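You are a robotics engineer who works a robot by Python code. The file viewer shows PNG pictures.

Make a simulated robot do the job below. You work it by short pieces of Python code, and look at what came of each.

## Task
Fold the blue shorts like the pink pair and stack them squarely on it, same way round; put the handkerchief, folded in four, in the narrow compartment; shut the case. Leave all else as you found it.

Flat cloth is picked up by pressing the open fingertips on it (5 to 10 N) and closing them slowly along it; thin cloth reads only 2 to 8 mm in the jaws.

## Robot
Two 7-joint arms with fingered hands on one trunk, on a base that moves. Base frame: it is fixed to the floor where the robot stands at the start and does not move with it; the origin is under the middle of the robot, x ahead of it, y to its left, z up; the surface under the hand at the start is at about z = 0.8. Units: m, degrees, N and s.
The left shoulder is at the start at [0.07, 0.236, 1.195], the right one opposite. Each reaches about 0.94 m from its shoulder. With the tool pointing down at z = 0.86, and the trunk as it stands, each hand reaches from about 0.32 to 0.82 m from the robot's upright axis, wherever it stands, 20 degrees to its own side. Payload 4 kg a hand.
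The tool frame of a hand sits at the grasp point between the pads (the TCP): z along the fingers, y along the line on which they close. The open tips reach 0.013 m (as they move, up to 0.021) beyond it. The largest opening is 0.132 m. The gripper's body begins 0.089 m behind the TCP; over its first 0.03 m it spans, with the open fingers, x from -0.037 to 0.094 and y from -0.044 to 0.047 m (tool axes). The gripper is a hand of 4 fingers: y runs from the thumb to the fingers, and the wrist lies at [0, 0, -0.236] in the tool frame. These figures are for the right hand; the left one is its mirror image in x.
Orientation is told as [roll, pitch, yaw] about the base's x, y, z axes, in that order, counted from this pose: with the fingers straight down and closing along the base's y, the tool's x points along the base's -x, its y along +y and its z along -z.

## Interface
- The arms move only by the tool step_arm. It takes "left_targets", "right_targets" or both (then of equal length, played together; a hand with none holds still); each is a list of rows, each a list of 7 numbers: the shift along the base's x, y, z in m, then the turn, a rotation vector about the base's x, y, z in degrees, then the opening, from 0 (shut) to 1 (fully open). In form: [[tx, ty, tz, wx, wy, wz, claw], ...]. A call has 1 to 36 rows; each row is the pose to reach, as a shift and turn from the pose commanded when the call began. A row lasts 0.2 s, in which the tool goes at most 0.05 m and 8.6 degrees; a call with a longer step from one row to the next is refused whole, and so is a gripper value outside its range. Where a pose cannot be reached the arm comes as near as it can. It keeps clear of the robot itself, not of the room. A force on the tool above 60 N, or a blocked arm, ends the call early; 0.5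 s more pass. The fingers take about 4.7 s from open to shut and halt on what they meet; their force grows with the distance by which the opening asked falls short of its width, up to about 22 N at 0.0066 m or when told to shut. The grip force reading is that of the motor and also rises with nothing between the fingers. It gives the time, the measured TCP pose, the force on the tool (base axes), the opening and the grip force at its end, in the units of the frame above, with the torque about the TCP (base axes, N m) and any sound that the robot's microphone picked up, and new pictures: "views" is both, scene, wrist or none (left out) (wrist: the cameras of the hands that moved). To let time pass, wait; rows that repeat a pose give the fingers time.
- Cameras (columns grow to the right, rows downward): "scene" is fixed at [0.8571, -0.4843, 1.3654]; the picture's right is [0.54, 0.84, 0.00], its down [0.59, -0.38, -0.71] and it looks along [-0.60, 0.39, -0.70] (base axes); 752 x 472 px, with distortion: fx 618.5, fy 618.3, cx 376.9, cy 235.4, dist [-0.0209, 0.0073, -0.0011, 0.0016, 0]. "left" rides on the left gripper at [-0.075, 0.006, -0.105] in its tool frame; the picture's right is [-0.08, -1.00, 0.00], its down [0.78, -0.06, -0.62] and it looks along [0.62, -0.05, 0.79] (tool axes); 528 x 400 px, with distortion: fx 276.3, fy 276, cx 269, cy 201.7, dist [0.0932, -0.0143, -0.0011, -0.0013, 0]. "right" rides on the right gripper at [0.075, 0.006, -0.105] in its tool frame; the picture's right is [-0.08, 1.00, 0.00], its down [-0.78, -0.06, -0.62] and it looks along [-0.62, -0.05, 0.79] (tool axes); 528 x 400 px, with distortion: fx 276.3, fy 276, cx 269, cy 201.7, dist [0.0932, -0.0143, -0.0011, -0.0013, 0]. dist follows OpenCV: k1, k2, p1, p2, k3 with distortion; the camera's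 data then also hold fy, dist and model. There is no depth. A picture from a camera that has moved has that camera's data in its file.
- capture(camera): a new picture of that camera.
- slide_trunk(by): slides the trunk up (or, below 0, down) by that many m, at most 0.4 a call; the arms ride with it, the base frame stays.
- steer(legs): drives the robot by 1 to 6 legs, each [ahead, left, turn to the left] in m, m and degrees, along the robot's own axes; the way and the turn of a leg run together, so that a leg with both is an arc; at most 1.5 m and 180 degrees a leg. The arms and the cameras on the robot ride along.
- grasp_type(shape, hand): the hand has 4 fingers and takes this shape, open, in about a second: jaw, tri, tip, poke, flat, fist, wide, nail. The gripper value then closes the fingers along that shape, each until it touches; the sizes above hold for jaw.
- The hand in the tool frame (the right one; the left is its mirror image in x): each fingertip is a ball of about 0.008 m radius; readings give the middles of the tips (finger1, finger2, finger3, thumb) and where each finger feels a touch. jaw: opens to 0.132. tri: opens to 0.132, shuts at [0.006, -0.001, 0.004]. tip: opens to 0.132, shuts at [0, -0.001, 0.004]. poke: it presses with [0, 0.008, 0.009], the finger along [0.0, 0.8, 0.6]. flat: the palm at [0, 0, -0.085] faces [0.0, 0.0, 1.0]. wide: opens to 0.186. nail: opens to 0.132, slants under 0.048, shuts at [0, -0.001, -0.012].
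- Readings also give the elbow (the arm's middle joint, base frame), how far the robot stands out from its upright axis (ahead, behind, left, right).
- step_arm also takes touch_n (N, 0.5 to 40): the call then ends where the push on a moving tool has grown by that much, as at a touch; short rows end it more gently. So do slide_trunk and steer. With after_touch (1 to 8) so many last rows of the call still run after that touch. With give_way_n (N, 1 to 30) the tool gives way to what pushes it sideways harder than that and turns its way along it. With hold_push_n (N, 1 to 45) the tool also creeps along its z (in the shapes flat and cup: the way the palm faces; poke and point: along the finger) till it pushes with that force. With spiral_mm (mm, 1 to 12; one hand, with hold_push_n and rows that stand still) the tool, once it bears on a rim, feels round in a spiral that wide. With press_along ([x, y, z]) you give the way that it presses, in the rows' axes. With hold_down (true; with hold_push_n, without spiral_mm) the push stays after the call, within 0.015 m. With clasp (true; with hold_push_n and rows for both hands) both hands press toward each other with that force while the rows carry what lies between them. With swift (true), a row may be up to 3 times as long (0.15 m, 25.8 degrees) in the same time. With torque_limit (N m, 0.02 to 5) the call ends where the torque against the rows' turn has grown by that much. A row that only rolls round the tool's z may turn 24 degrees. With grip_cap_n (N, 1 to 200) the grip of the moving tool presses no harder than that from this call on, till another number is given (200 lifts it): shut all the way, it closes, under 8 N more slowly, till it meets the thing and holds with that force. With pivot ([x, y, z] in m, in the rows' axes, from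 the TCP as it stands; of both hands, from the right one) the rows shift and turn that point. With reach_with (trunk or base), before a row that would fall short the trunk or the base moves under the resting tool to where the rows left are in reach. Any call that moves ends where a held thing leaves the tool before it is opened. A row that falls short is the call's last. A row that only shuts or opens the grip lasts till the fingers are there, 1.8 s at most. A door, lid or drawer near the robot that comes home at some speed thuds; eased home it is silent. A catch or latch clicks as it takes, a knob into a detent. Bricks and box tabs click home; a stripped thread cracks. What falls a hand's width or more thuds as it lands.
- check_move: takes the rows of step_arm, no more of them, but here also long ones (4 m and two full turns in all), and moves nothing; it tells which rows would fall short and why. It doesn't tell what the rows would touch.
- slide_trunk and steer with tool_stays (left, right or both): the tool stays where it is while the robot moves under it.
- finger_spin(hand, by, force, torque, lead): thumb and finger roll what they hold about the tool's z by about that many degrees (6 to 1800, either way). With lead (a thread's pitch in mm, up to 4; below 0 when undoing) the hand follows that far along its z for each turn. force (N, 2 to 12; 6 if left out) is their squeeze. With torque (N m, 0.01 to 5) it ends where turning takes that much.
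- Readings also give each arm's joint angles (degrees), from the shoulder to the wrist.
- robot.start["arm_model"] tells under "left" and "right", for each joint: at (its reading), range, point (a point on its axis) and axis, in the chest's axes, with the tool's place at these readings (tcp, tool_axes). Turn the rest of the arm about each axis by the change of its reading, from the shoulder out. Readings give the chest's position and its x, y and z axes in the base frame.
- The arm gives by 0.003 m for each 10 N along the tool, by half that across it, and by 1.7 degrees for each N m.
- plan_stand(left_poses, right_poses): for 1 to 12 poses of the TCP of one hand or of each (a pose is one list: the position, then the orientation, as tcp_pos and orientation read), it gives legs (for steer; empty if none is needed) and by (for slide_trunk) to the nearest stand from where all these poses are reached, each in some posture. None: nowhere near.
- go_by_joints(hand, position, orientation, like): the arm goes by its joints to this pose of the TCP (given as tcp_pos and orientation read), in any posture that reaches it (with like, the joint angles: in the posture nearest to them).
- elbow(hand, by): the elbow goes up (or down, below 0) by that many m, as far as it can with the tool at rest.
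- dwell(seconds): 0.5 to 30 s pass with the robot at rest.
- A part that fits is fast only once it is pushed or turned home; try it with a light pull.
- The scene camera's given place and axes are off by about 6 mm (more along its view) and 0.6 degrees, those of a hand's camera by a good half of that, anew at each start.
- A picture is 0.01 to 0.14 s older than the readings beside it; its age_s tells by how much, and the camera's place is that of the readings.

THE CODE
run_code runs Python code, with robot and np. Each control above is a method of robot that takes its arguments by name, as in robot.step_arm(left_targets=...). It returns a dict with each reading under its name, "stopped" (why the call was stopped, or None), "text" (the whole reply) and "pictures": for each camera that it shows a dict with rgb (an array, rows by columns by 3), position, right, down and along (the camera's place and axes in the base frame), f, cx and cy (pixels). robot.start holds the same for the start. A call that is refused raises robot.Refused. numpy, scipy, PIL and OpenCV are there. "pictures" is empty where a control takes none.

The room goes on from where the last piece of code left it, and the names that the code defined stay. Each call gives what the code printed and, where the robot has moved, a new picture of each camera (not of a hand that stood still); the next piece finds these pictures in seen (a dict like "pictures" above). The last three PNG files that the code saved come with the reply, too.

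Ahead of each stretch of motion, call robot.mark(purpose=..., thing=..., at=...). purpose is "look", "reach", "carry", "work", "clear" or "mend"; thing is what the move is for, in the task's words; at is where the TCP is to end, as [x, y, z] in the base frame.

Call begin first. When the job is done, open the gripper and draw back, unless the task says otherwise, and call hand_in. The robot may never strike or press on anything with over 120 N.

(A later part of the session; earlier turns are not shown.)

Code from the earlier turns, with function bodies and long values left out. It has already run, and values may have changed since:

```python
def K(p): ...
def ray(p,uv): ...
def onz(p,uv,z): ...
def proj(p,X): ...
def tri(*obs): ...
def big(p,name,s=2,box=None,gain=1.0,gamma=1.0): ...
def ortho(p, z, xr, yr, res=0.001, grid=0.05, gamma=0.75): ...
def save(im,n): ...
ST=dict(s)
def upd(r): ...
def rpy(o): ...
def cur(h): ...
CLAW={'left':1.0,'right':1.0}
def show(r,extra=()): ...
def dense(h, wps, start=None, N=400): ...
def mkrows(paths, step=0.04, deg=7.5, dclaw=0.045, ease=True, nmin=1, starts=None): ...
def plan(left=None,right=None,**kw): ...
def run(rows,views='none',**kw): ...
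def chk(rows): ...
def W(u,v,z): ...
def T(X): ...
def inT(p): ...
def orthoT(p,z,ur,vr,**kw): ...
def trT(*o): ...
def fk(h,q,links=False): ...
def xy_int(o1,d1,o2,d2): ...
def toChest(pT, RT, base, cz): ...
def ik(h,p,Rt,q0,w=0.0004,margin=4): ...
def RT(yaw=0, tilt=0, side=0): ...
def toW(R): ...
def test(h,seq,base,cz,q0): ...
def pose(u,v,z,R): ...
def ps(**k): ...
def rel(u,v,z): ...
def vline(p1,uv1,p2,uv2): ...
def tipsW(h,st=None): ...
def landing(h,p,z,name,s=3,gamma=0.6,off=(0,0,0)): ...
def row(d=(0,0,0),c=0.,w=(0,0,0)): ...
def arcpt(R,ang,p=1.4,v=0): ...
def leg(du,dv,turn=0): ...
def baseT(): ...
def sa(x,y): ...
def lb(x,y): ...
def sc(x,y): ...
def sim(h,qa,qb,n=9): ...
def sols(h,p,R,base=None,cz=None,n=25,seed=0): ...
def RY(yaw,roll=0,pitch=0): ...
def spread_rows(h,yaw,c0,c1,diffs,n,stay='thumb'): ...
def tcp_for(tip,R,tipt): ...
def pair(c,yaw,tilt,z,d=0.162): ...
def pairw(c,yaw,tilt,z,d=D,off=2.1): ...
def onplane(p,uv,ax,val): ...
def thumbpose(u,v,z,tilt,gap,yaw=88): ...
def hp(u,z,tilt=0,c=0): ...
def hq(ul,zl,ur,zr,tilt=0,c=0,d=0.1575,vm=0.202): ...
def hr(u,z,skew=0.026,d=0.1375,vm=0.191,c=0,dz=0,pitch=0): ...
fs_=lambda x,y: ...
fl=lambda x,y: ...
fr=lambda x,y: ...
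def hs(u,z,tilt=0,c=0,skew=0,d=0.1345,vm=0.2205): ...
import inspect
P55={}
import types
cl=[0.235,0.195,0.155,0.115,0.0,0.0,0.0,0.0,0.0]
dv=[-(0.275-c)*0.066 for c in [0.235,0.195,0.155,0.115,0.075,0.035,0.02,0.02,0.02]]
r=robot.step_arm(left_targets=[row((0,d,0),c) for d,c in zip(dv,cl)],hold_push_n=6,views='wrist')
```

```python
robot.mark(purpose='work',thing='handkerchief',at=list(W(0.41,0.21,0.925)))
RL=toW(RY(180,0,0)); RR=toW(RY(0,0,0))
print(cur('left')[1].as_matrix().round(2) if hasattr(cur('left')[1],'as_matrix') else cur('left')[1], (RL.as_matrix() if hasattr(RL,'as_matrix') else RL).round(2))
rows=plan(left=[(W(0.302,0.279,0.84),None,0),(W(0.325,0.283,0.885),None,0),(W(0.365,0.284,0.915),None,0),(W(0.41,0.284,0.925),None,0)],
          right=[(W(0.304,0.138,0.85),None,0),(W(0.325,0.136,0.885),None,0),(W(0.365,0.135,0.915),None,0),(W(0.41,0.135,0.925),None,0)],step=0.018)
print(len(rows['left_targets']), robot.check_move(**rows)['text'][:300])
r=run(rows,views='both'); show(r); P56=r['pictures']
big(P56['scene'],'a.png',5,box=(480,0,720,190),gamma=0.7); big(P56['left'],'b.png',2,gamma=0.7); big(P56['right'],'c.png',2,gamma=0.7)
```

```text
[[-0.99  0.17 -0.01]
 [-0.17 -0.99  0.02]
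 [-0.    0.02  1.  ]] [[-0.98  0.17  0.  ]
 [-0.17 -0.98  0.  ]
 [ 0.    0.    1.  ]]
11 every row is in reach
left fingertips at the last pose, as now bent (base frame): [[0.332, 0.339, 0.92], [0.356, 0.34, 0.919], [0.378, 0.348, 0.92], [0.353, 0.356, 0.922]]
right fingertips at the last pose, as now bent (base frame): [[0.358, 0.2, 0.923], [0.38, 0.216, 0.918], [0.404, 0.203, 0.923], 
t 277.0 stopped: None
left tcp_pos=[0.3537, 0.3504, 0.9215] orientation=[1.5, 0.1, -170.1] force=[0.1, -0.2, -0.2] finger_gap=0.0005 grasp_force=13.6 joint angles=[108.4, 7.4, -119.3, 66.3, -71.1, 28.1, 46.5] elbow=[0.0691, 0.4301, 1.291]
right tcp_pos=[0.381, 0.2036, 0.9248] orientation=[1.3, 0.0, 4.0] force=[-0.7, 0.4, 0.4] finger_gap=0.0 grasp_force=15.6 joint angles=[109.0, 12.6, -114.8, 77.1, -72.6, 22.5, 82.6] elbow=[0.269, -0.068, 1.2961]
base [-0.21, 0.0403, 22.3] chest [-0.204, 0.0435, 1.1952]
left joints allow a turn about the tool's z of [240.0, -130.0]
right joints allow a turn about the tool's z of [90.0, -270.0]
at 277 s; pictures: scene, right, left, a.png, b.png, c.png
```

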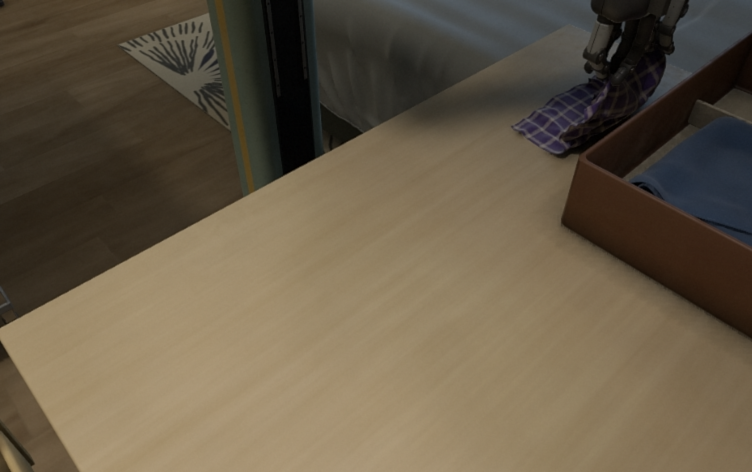

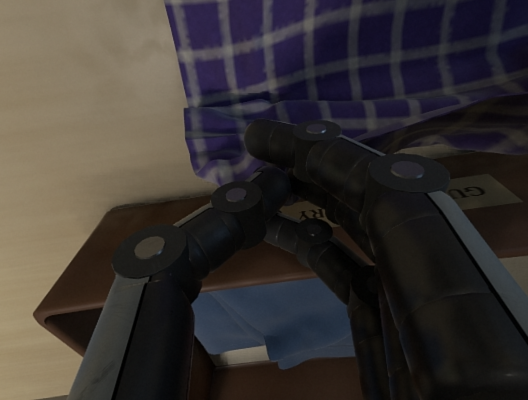

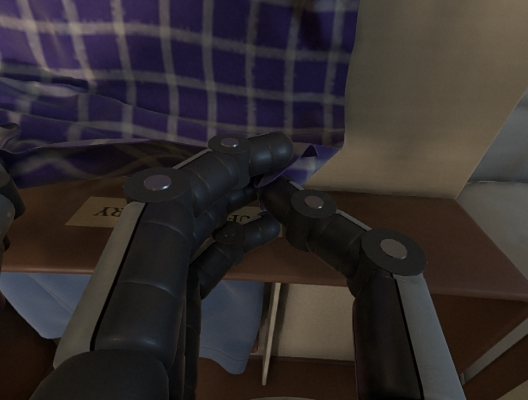

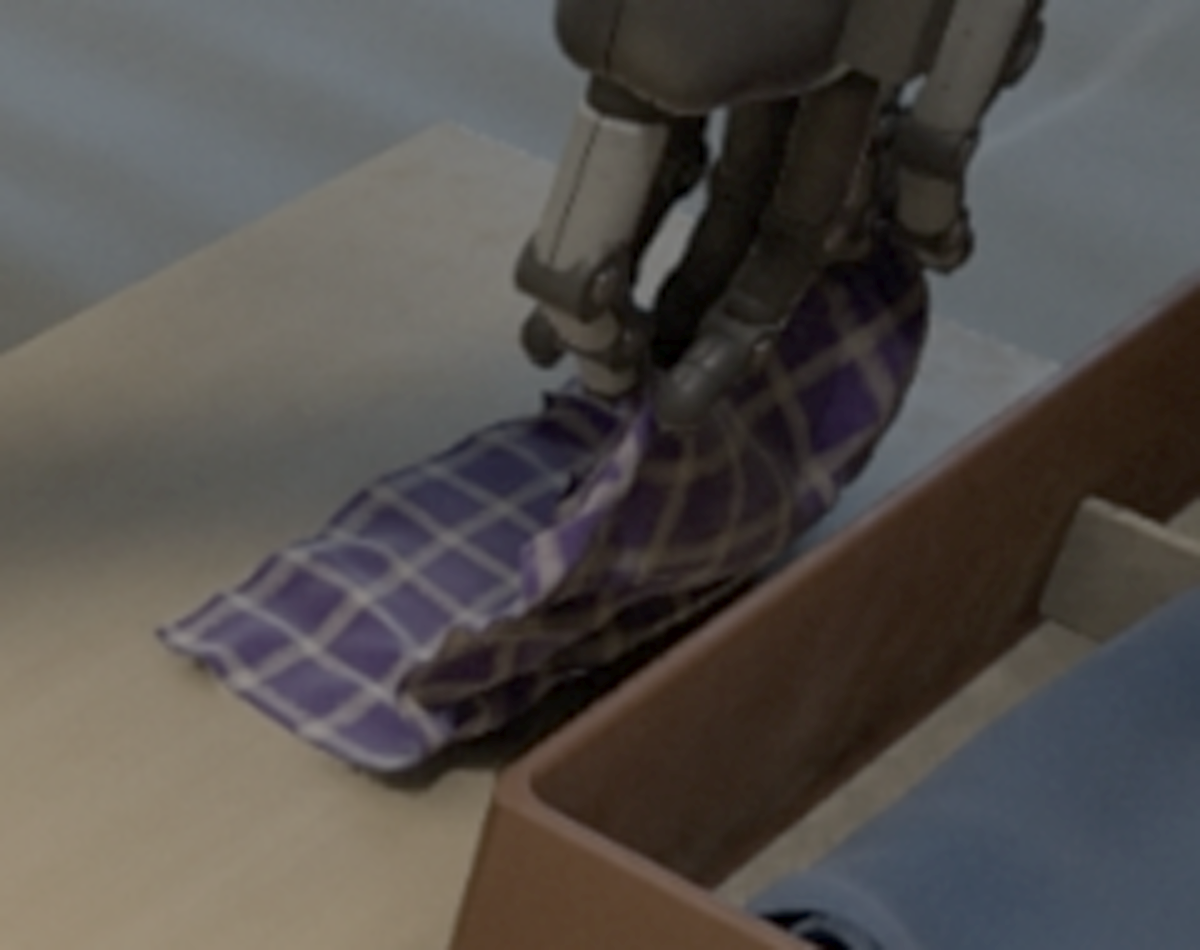

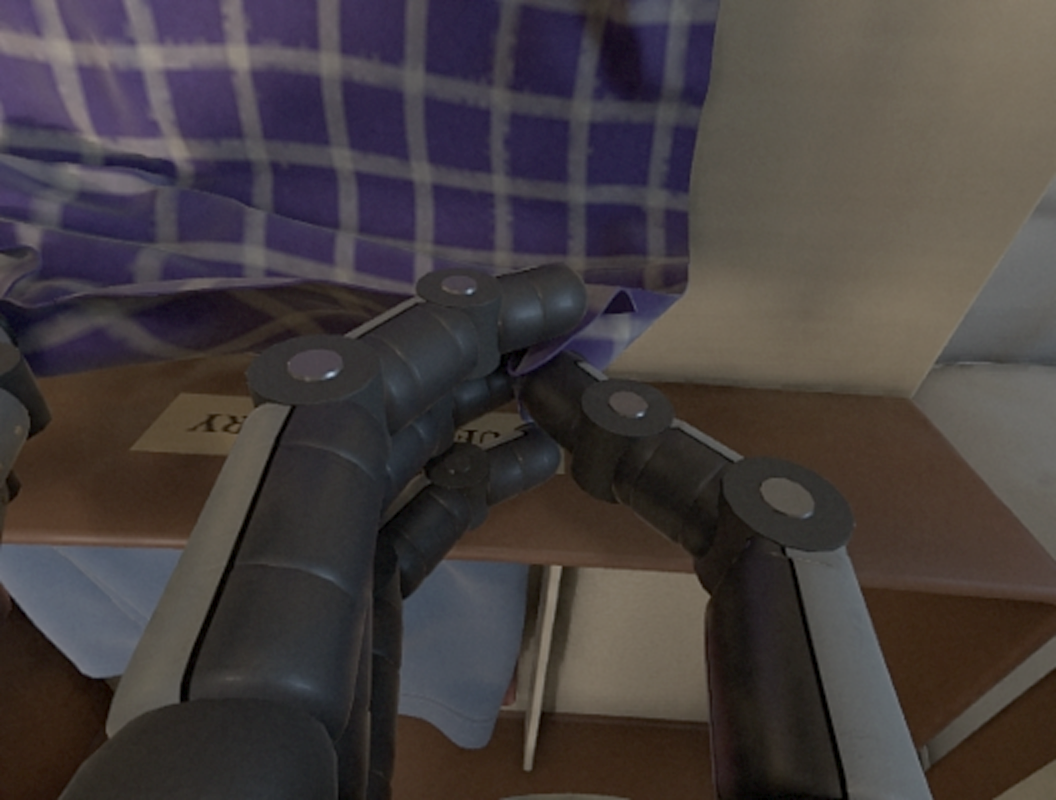

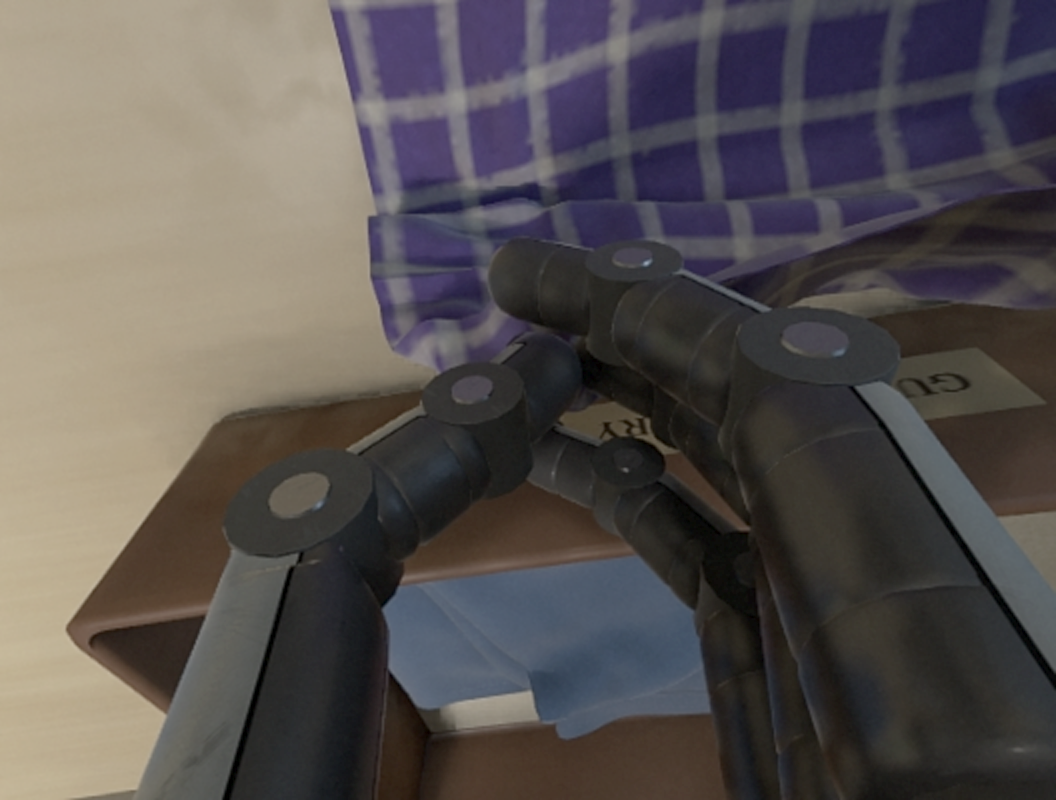

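```python
rows=plan(left=[(W(0.425,0.286,0.932),None,0),(W(0.438,0.287,0.935),None,0)],
          right=[(W(0.425,0.134,0.943),None,0),(W(0.442,0.133,0.95),None,0)],step=0.014)
print(len(rows['left_targets']), robot.check_move(**rows)['text'][:100])
r=run(rows,views='both'); show(r); P57=r['pictures']
big(P57['scene'],'a.png',5,box=(480,0,720,190),gamma=0.7); big(P57['left'],'b.png',2,gamma=0.7); big(P57['right'],'c.png',2,gamma=0.7)
```

```text
5 every row is in reach
left fingertips at the last pose, as now bent (base frame): [[0.359, 0.354, 0.
t 278.5 stopped: None
left tcp_pos=[0.3821, 0.3592, 0.9354] orientation=[1.5, 0.1, -170.1] force=[0.1, 0.0, 0.0] finger_gap=0.0005 grasp_force=14.0 joint angles=[108.2, 1.4, -123.6, 53.6, -72.2, 35.0, 40.1] elbow=[0.083, 0.397, 1.2879]
right tcp_pos=[0.4122, 0.2082, 0.9504] orientation=[1.3, 0.0, 4.0] force=[-0.7, 0.4, 0.5] finger_gap=0.0 grasp_force=16.1 joint angles=[112.6, 8.5, -121.1, 68.7, -70.8, 30.7, 78.0] elbow=[0.2571, -0.0479, 1.314]
base [-0.21, 0.0403, 22.3] chest [-0.2037, 0.0435, 1.1955]
left joints allow a turn about the tool's z of [230.0, -140.0]
right joints allow a turn about the tool's z of [100.0, -270.0]
at 279 s; pictures: scene, right, left, a.png, b.png, c.png
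```

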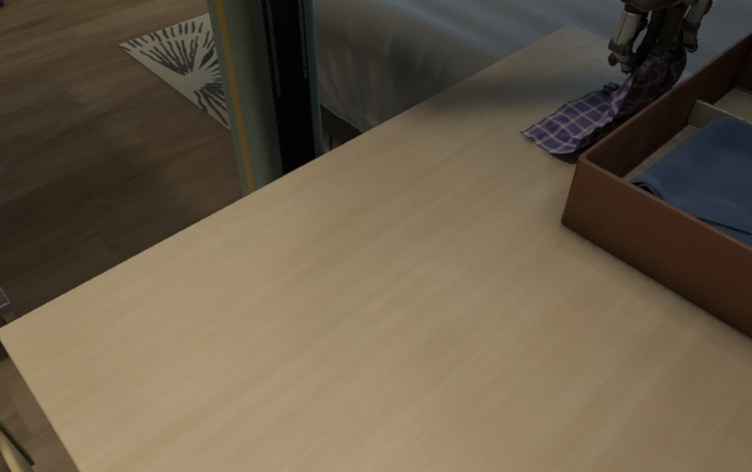

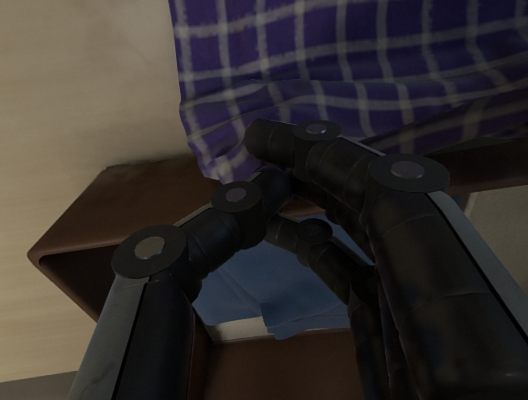

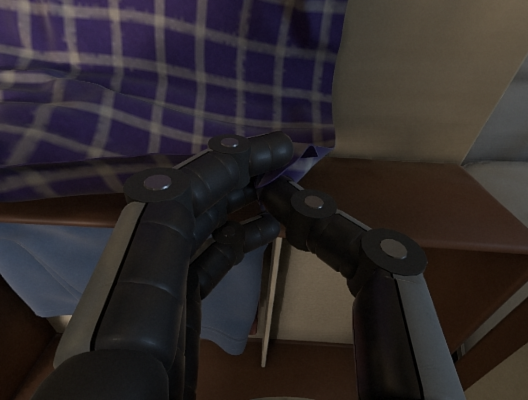

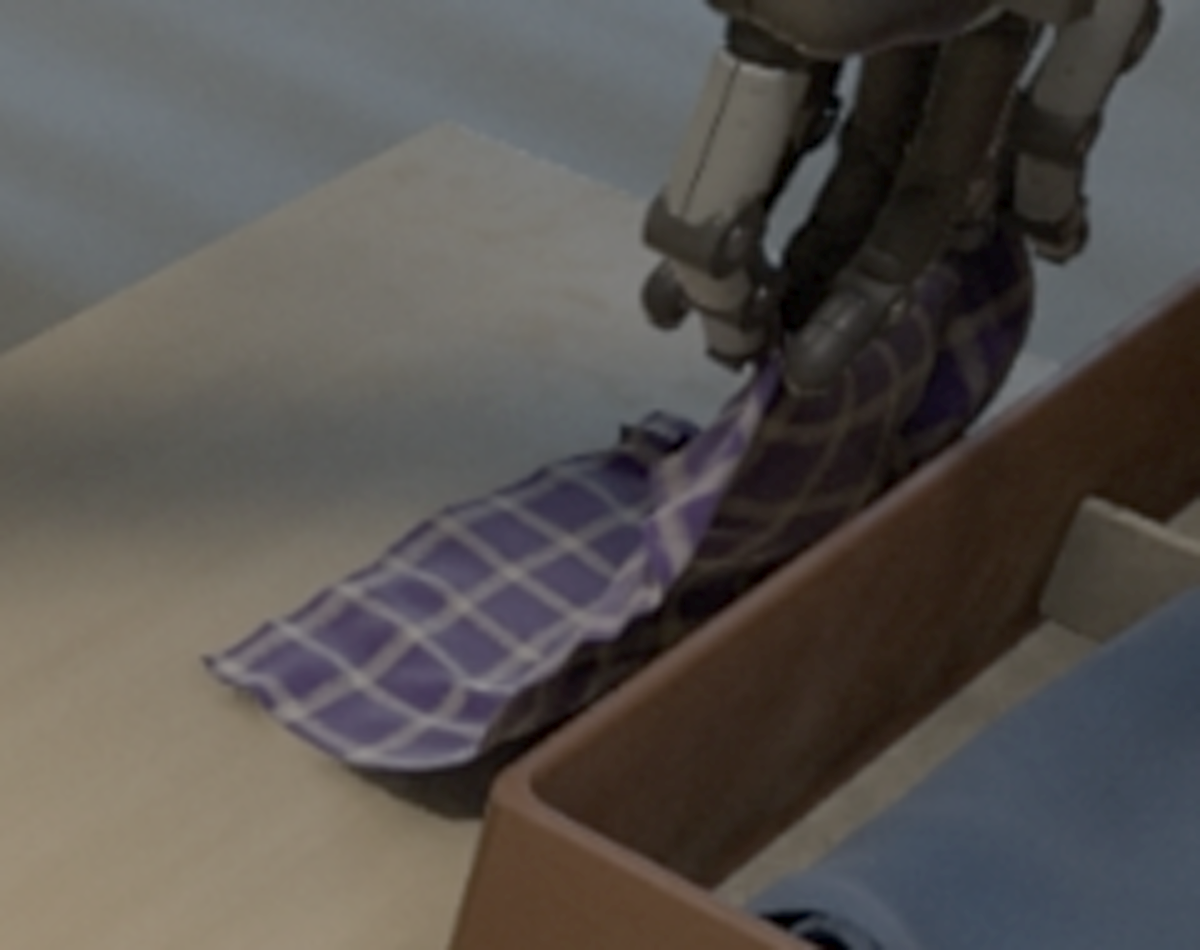

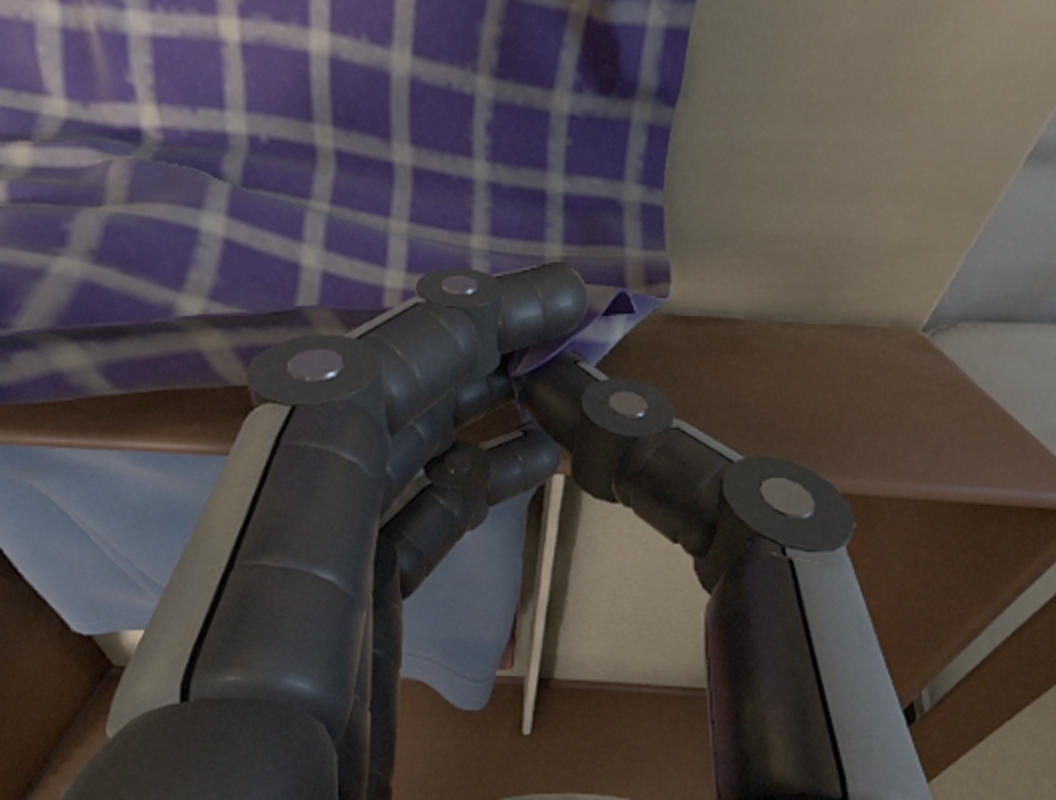

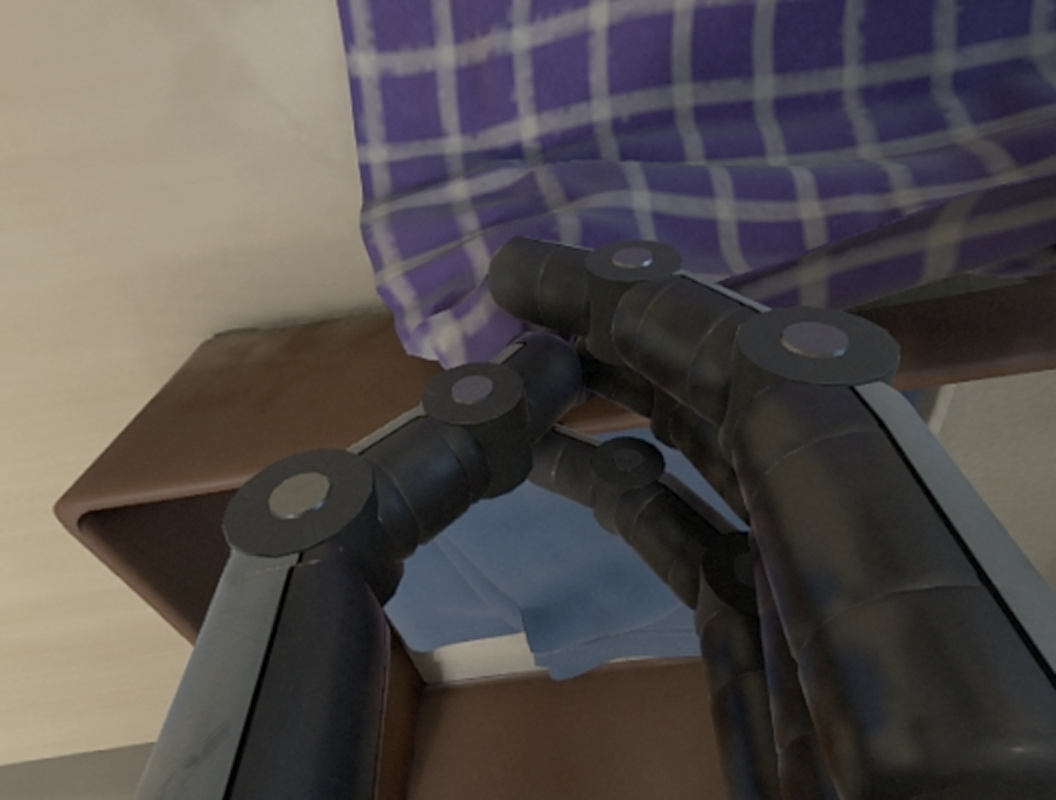

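```python
robot.mark(purpose='work',thing='handkerchief',at=list(W(0.41,0.21,0.885)))
rows=plan(left=[(W(0.438,0.287,0.915),None,0),(W(0.43,0.287,0.897),None,0),(W(0.41,0.287,0.882),None,0)],
          right=[(W(0.44,0.134,0.92),None,0),(W(0.432,0.135,0.899),None,0),(W(0.412,0.136,0.883),None,0)],step=0.016)
print(len(rows['left_targets']), robot.check_move(**rows)['text'][:100])
r=run(rows,views='both'); show(r); P58=r['pictures']
big(P58['scene'],'a.png',5,box=(480,0,720,190),gamma=0.7); big(P58['left'],'b.png',2,gamma=0.7); big(P58['right'],'c.png',2,gamma=0.7)
```

```text
6 every row is in reach
left fingertips at the last pose, as now bent (base frame): [[0.331, 0.348, 0.
t 280.2 stopped: None
left tcp_pos=[0.3533, 0.3537, 0.8815] orientation=[1.4, 0.1, -170.1] force=[0.3, -0.3, -0.5] finger_gap=0.0005 grasp_force=14.8 joint angles=[104.2, 7.8, -119.5, 65.7, -68.9, 24.7, 46.5] elbow=[0.0739, 0.4341, 1.266]
right tcp_pos=[0.3822, 0.2048, 0.882] orientation=[1.2, -0.1, 4.0] force=[-0.6, 0.5, 0.6] finger_gap=0.0 grasp_force=16.4 joint angles=[106.4, 11.5, -118.9, 76.9, -67.1, 21.1, 84.2] elbow=[0.2721, -0.0609, 1.2791]
base [-0.21, 0.0403, 22.3] chest [-0.204, 0.0435, 1.1955]
left joints allow a turn about the tool's z of [240.0, -130.0]
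right joints allow a turn about the tool's z of [90.0, -270.0]
at 280 s; pictures: scene, right, left, a.png, b.png, c.png
```

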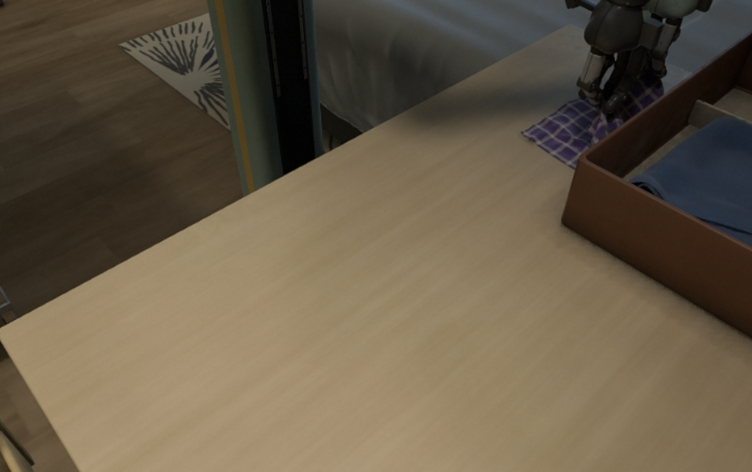

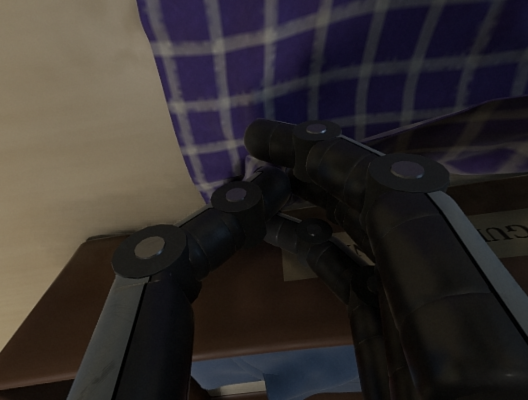

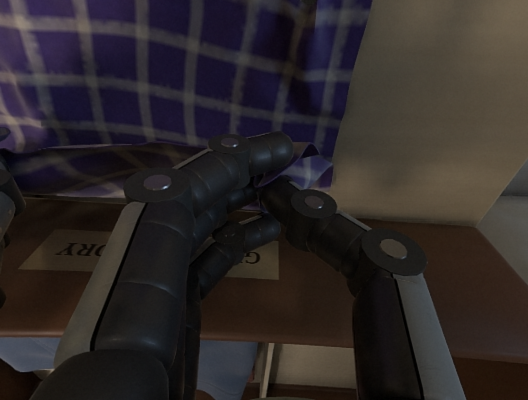

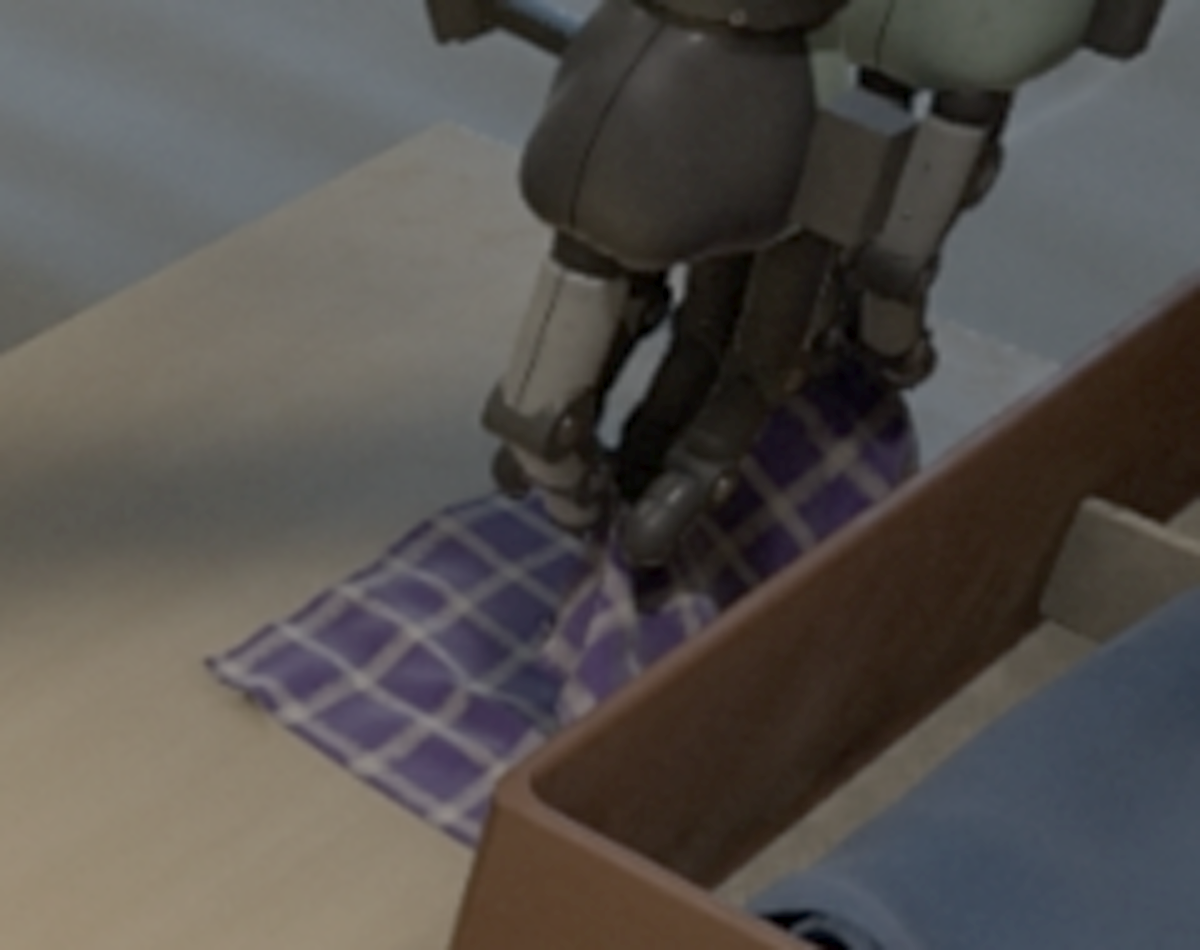

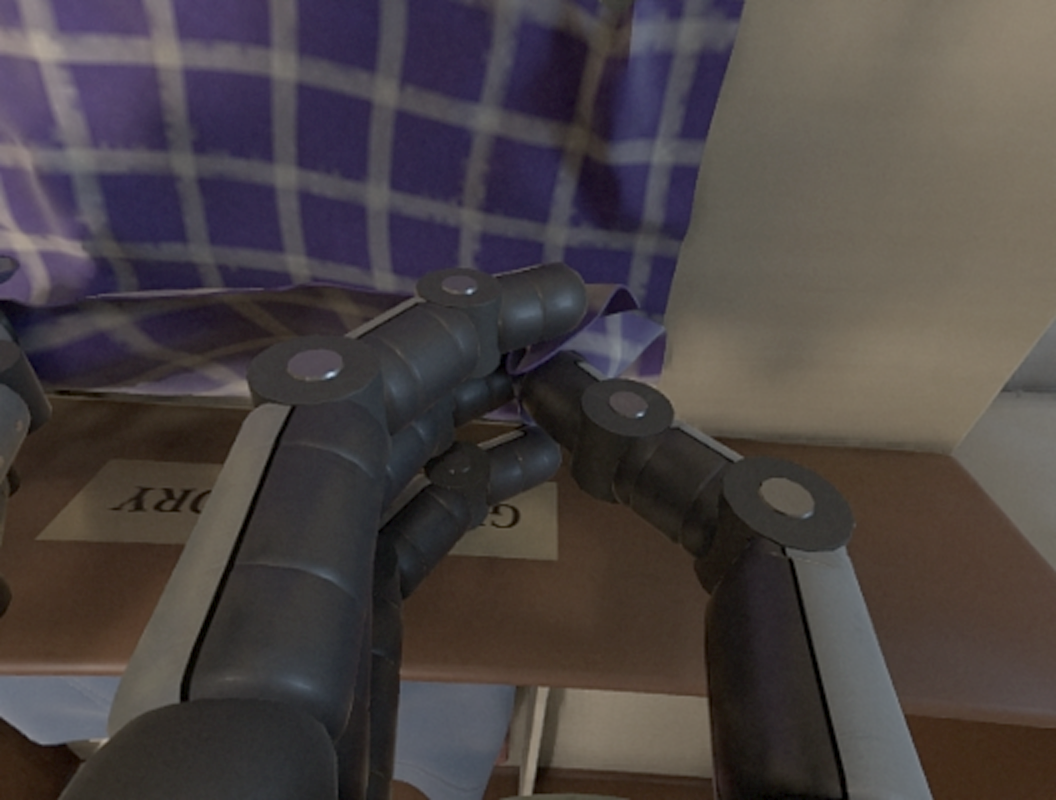

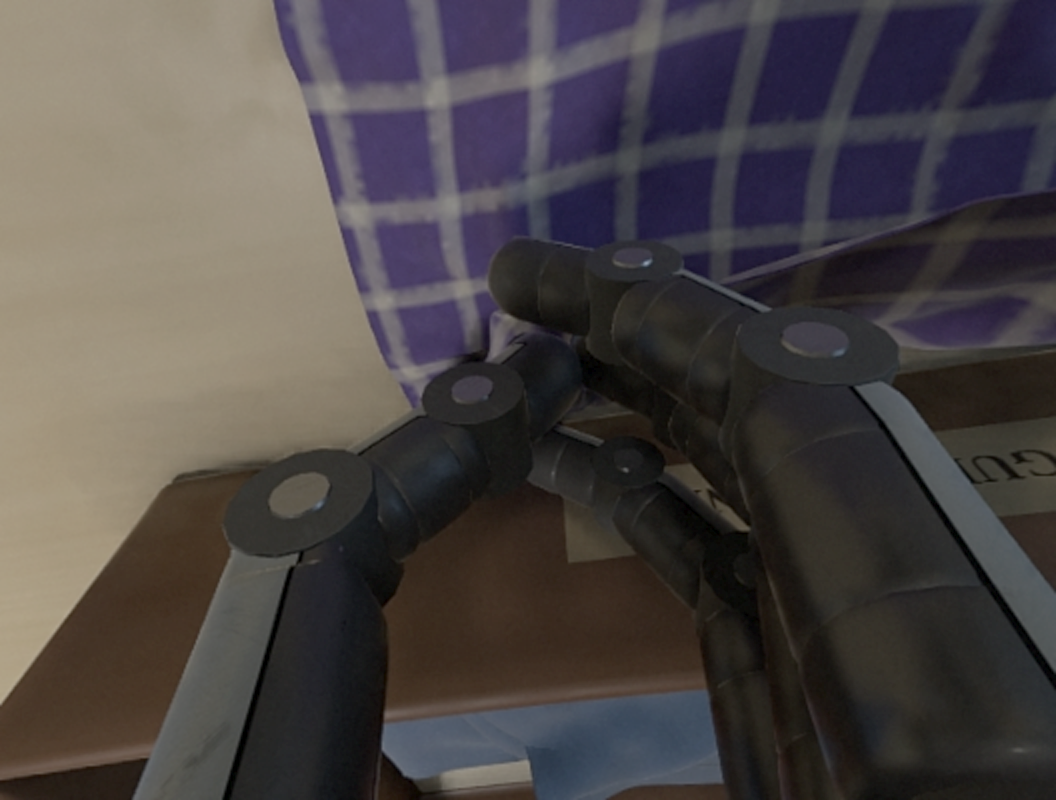

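```python
print('R corner',T(onz(P58['scene'],(521,132.4),0.806)))
print('old R corner',T(onz(P55['scene'],(495+115/7,50+532/7),0.806)))
print('L corner P57',T(onz(P57['scene'],(480+660/5,412/5),0.806)), 'P56',T(onz(P56['scene'],(480+578/5,380/5),0.806)))
for nm,uv in (('rightedge s1',(300,0)),('s2',(312,98)),('s3',(338,215)),('s4',(362,302)),('s5',(405,400))):
    print(nm,T(onz(P58['right'],(uv[0]/2,uv[1]/2),0.806)))
for nm,uv in (('leftedge',(737,30)),('s2',(703,150)),('s3',(685,248)),('s4',(665,370))):
    print(nm,T(onz(P58['left'],(uv[0]/2,uv[1]/2),0.806)))
save(orthoT(P58['scene'],0.806,(0.25,0.5),(0.03,0.40),res=0.0004,gamma=0.7),'a.png')
```

```text
R corner [0.3227245  0.08240033 0.806     ]
old R corner [0.30162821 0.08521579 0.806     ]
L corner P57 [0.33655814 0.31866208 0.806     ] P56 [0.30510131 0.31626687 0.806     ]
rightedge s1 [0.33791822 0.08946634 0.806     ]
s2 [0.3582512  0.08262888 0.806     ]
s3 [0.38980472 0.07606372 0.806     ]
s4 [0.42025779 0.07161627 0.806     ]
s5 [0.46557741 0.0717875  0.806     ]
leftedge [0.34697297 0.33193178 0.806     ]
s2 [0.37521651 0.33106507 0.806     ]
s3 [0.40482278 0.3332393  0.806     ]
s4 [0.45375969 0.33747566 0.806     ]
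at 280 s; pictures: a.png
```

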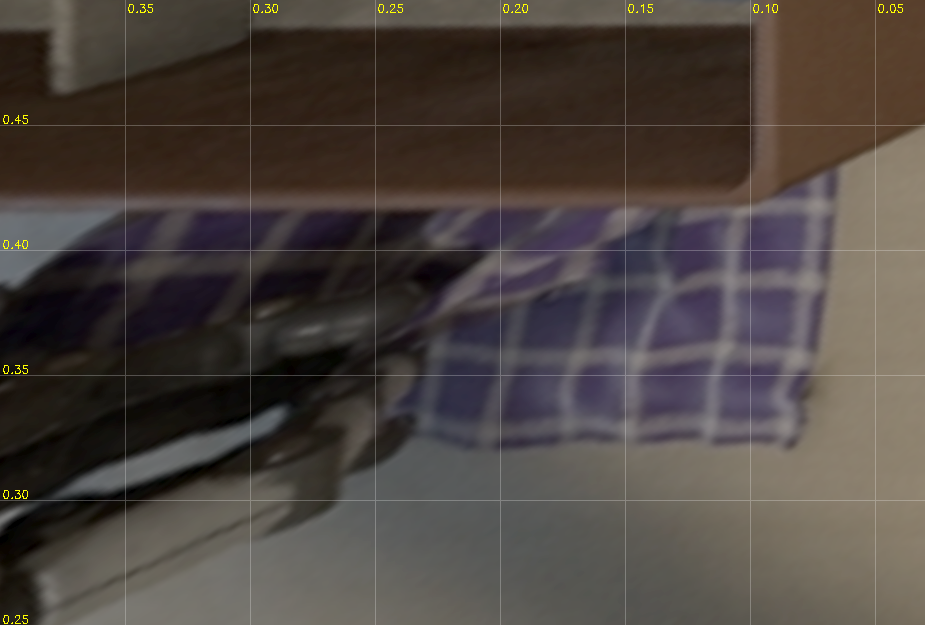

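```python
robot.mark(purpose='work',thing='handkerchief',at=list(W(0.345,0.21,0.832)))
rows=plan(left=[(W(0.385,0.287,0.862),None,0),(W(0.366,0.287,0.842),None,0),(W(0.358,0.287,0.83),None,0)],
          right=[(W(0.378,0.134,0.862),None,0),(W(0.348,0.132,0.842),None,0),(W(0.336,0.131,0.83),None,0)],step=0.016)
print(len(rows['left_targets']), robot.check_move(**rows)['text'][:100])
r=run(rows,views='both'); show(r); P59=r['pictures']
big(P59['scene'],'a.png',5,box=(480,0,720,190),gamma=0.7); big(P59['left'],'b.png',2,gamma=0.7); big(P59['right'],'c.png',2,gamma=0.7)
```

```text
7 every row is in reach
left fingertips at the last pose, as now bent (base frame): [[0.28, 0.339, 0.8
t 282.1 stopped: None
left tcp_pos=[0.3023, 0.3444, 0.8301] orientation=[1.3, 0.1, -170.1] force=[0.2, -0.4, -0.3] finger_gap=0.0005 grasp_force=13.4 joint angles=[101.0, 14.6, -118.5, 80.8, -64.9, 14.9, 54.4] elbow=[0.0571, 0.472, 1.2469]
right tcp_pos=[0.3077, 0.1879, 0.8307] orientation=[1.3, 0.0, 4.0] force=[-0.5, 0.8, 0.8] finger_gap=0.0 grasp_force=15.8 joint angles=[102.3, 15.7, -117.2, 93.8, -64.2, 9.9, 96.0] elbow=[0.283, -0.0831, 1.2551]
base [-0.21, 0.0404, 22.3] chest [-0.2042, 0.0434, 1.1956]
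left joints allow a turn about the tool's z of [240.0, -120.0]
right joints allow a turn about the tool's z of [80.0, -280.0]
at 282 s; pictures: scene, right, left, a.png, b.png, c.png
```

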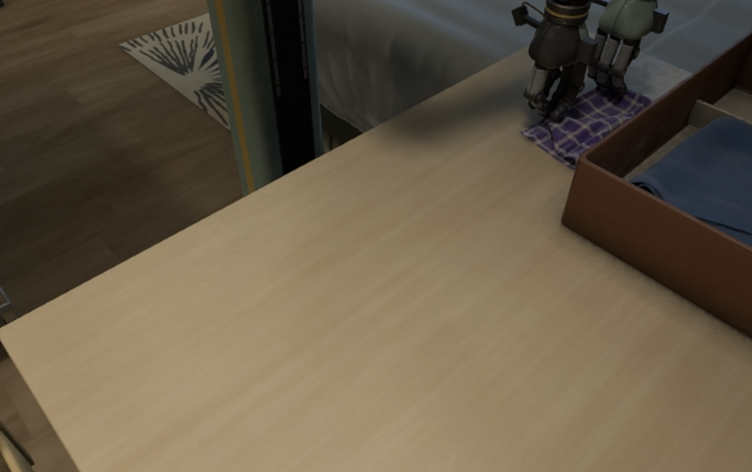

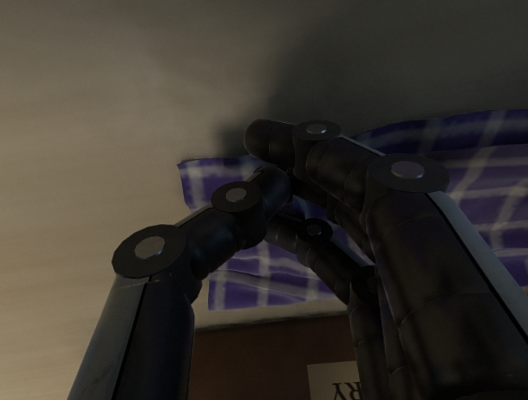

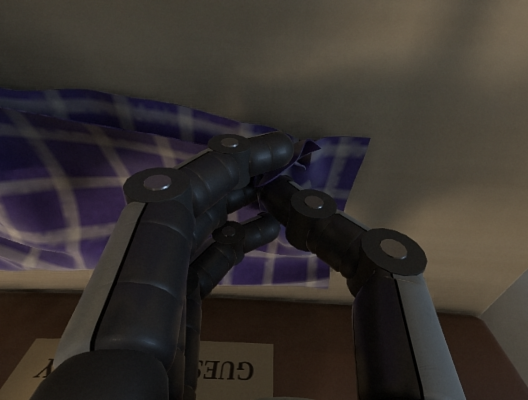

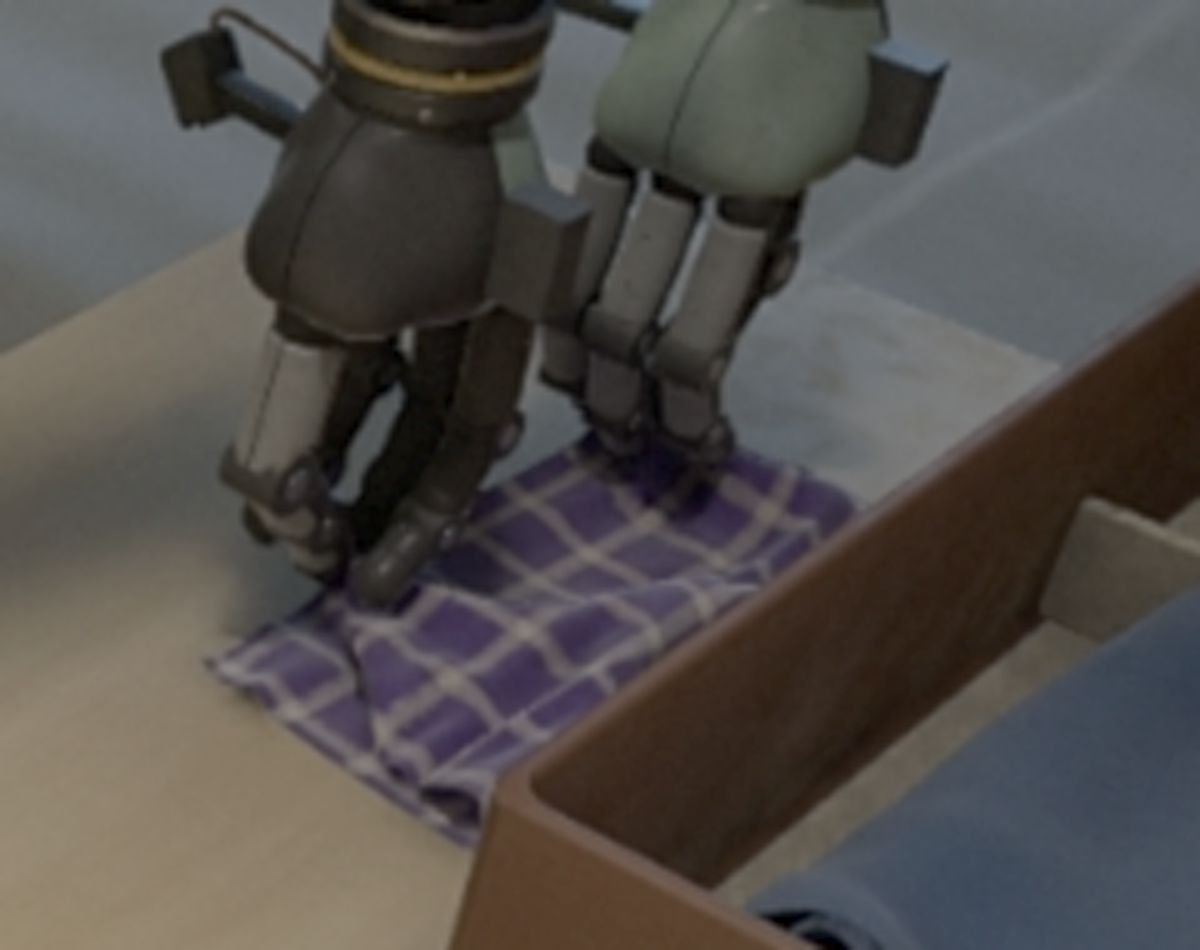

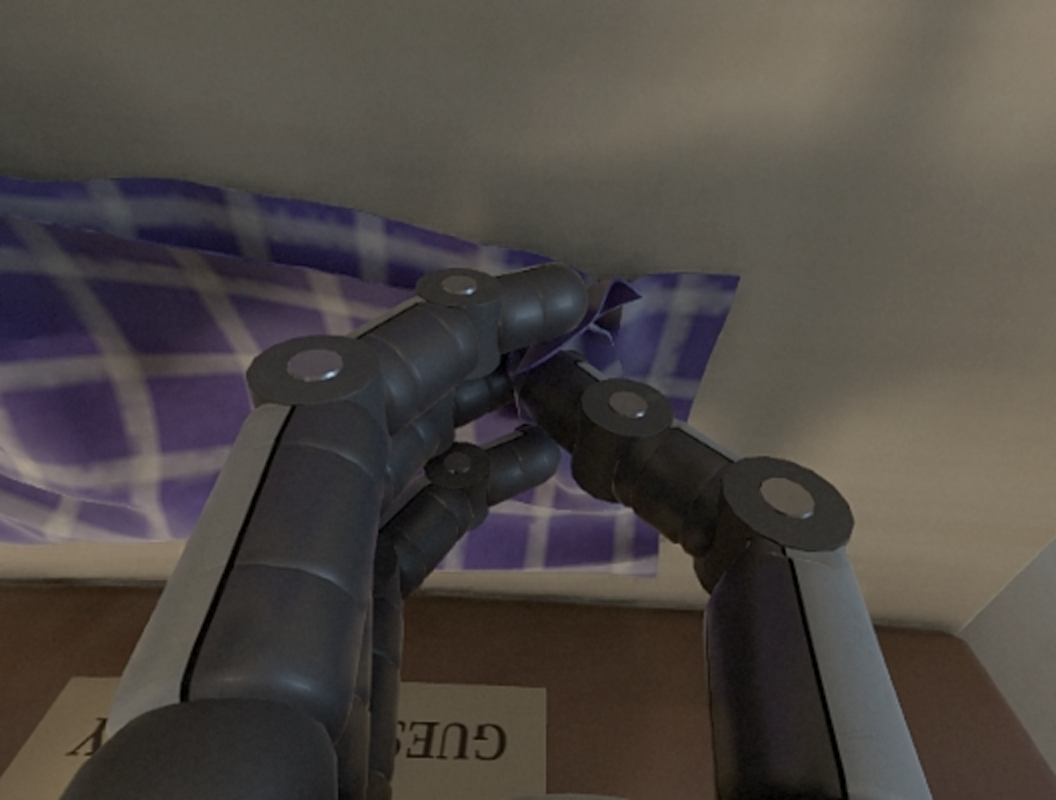

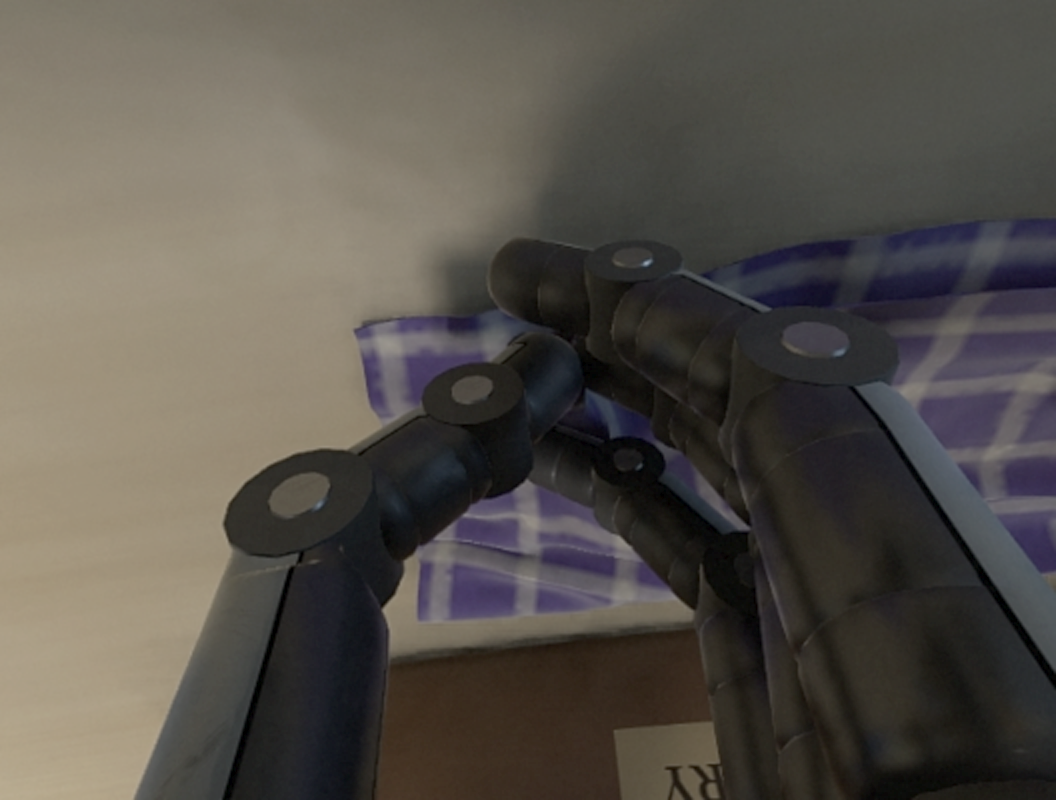

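```python
a=orthoT(P59['left'],0.806,(0.28,0.49),(0.04,0.38),res=0.0003,gamma=0.6)
b=orthoT(P59['right'],0.806,(0.28,0.49),(0.04,0.38),res=0.0003,gamma=0.6)
save(a,'a.png'); save(b,'b.png')
big(P59['scene'],'c.png',9,box=(515,75,660,175),gamma=0.65)
```

```text
at 282 s; pictures: a.png, b.png, c.png
```

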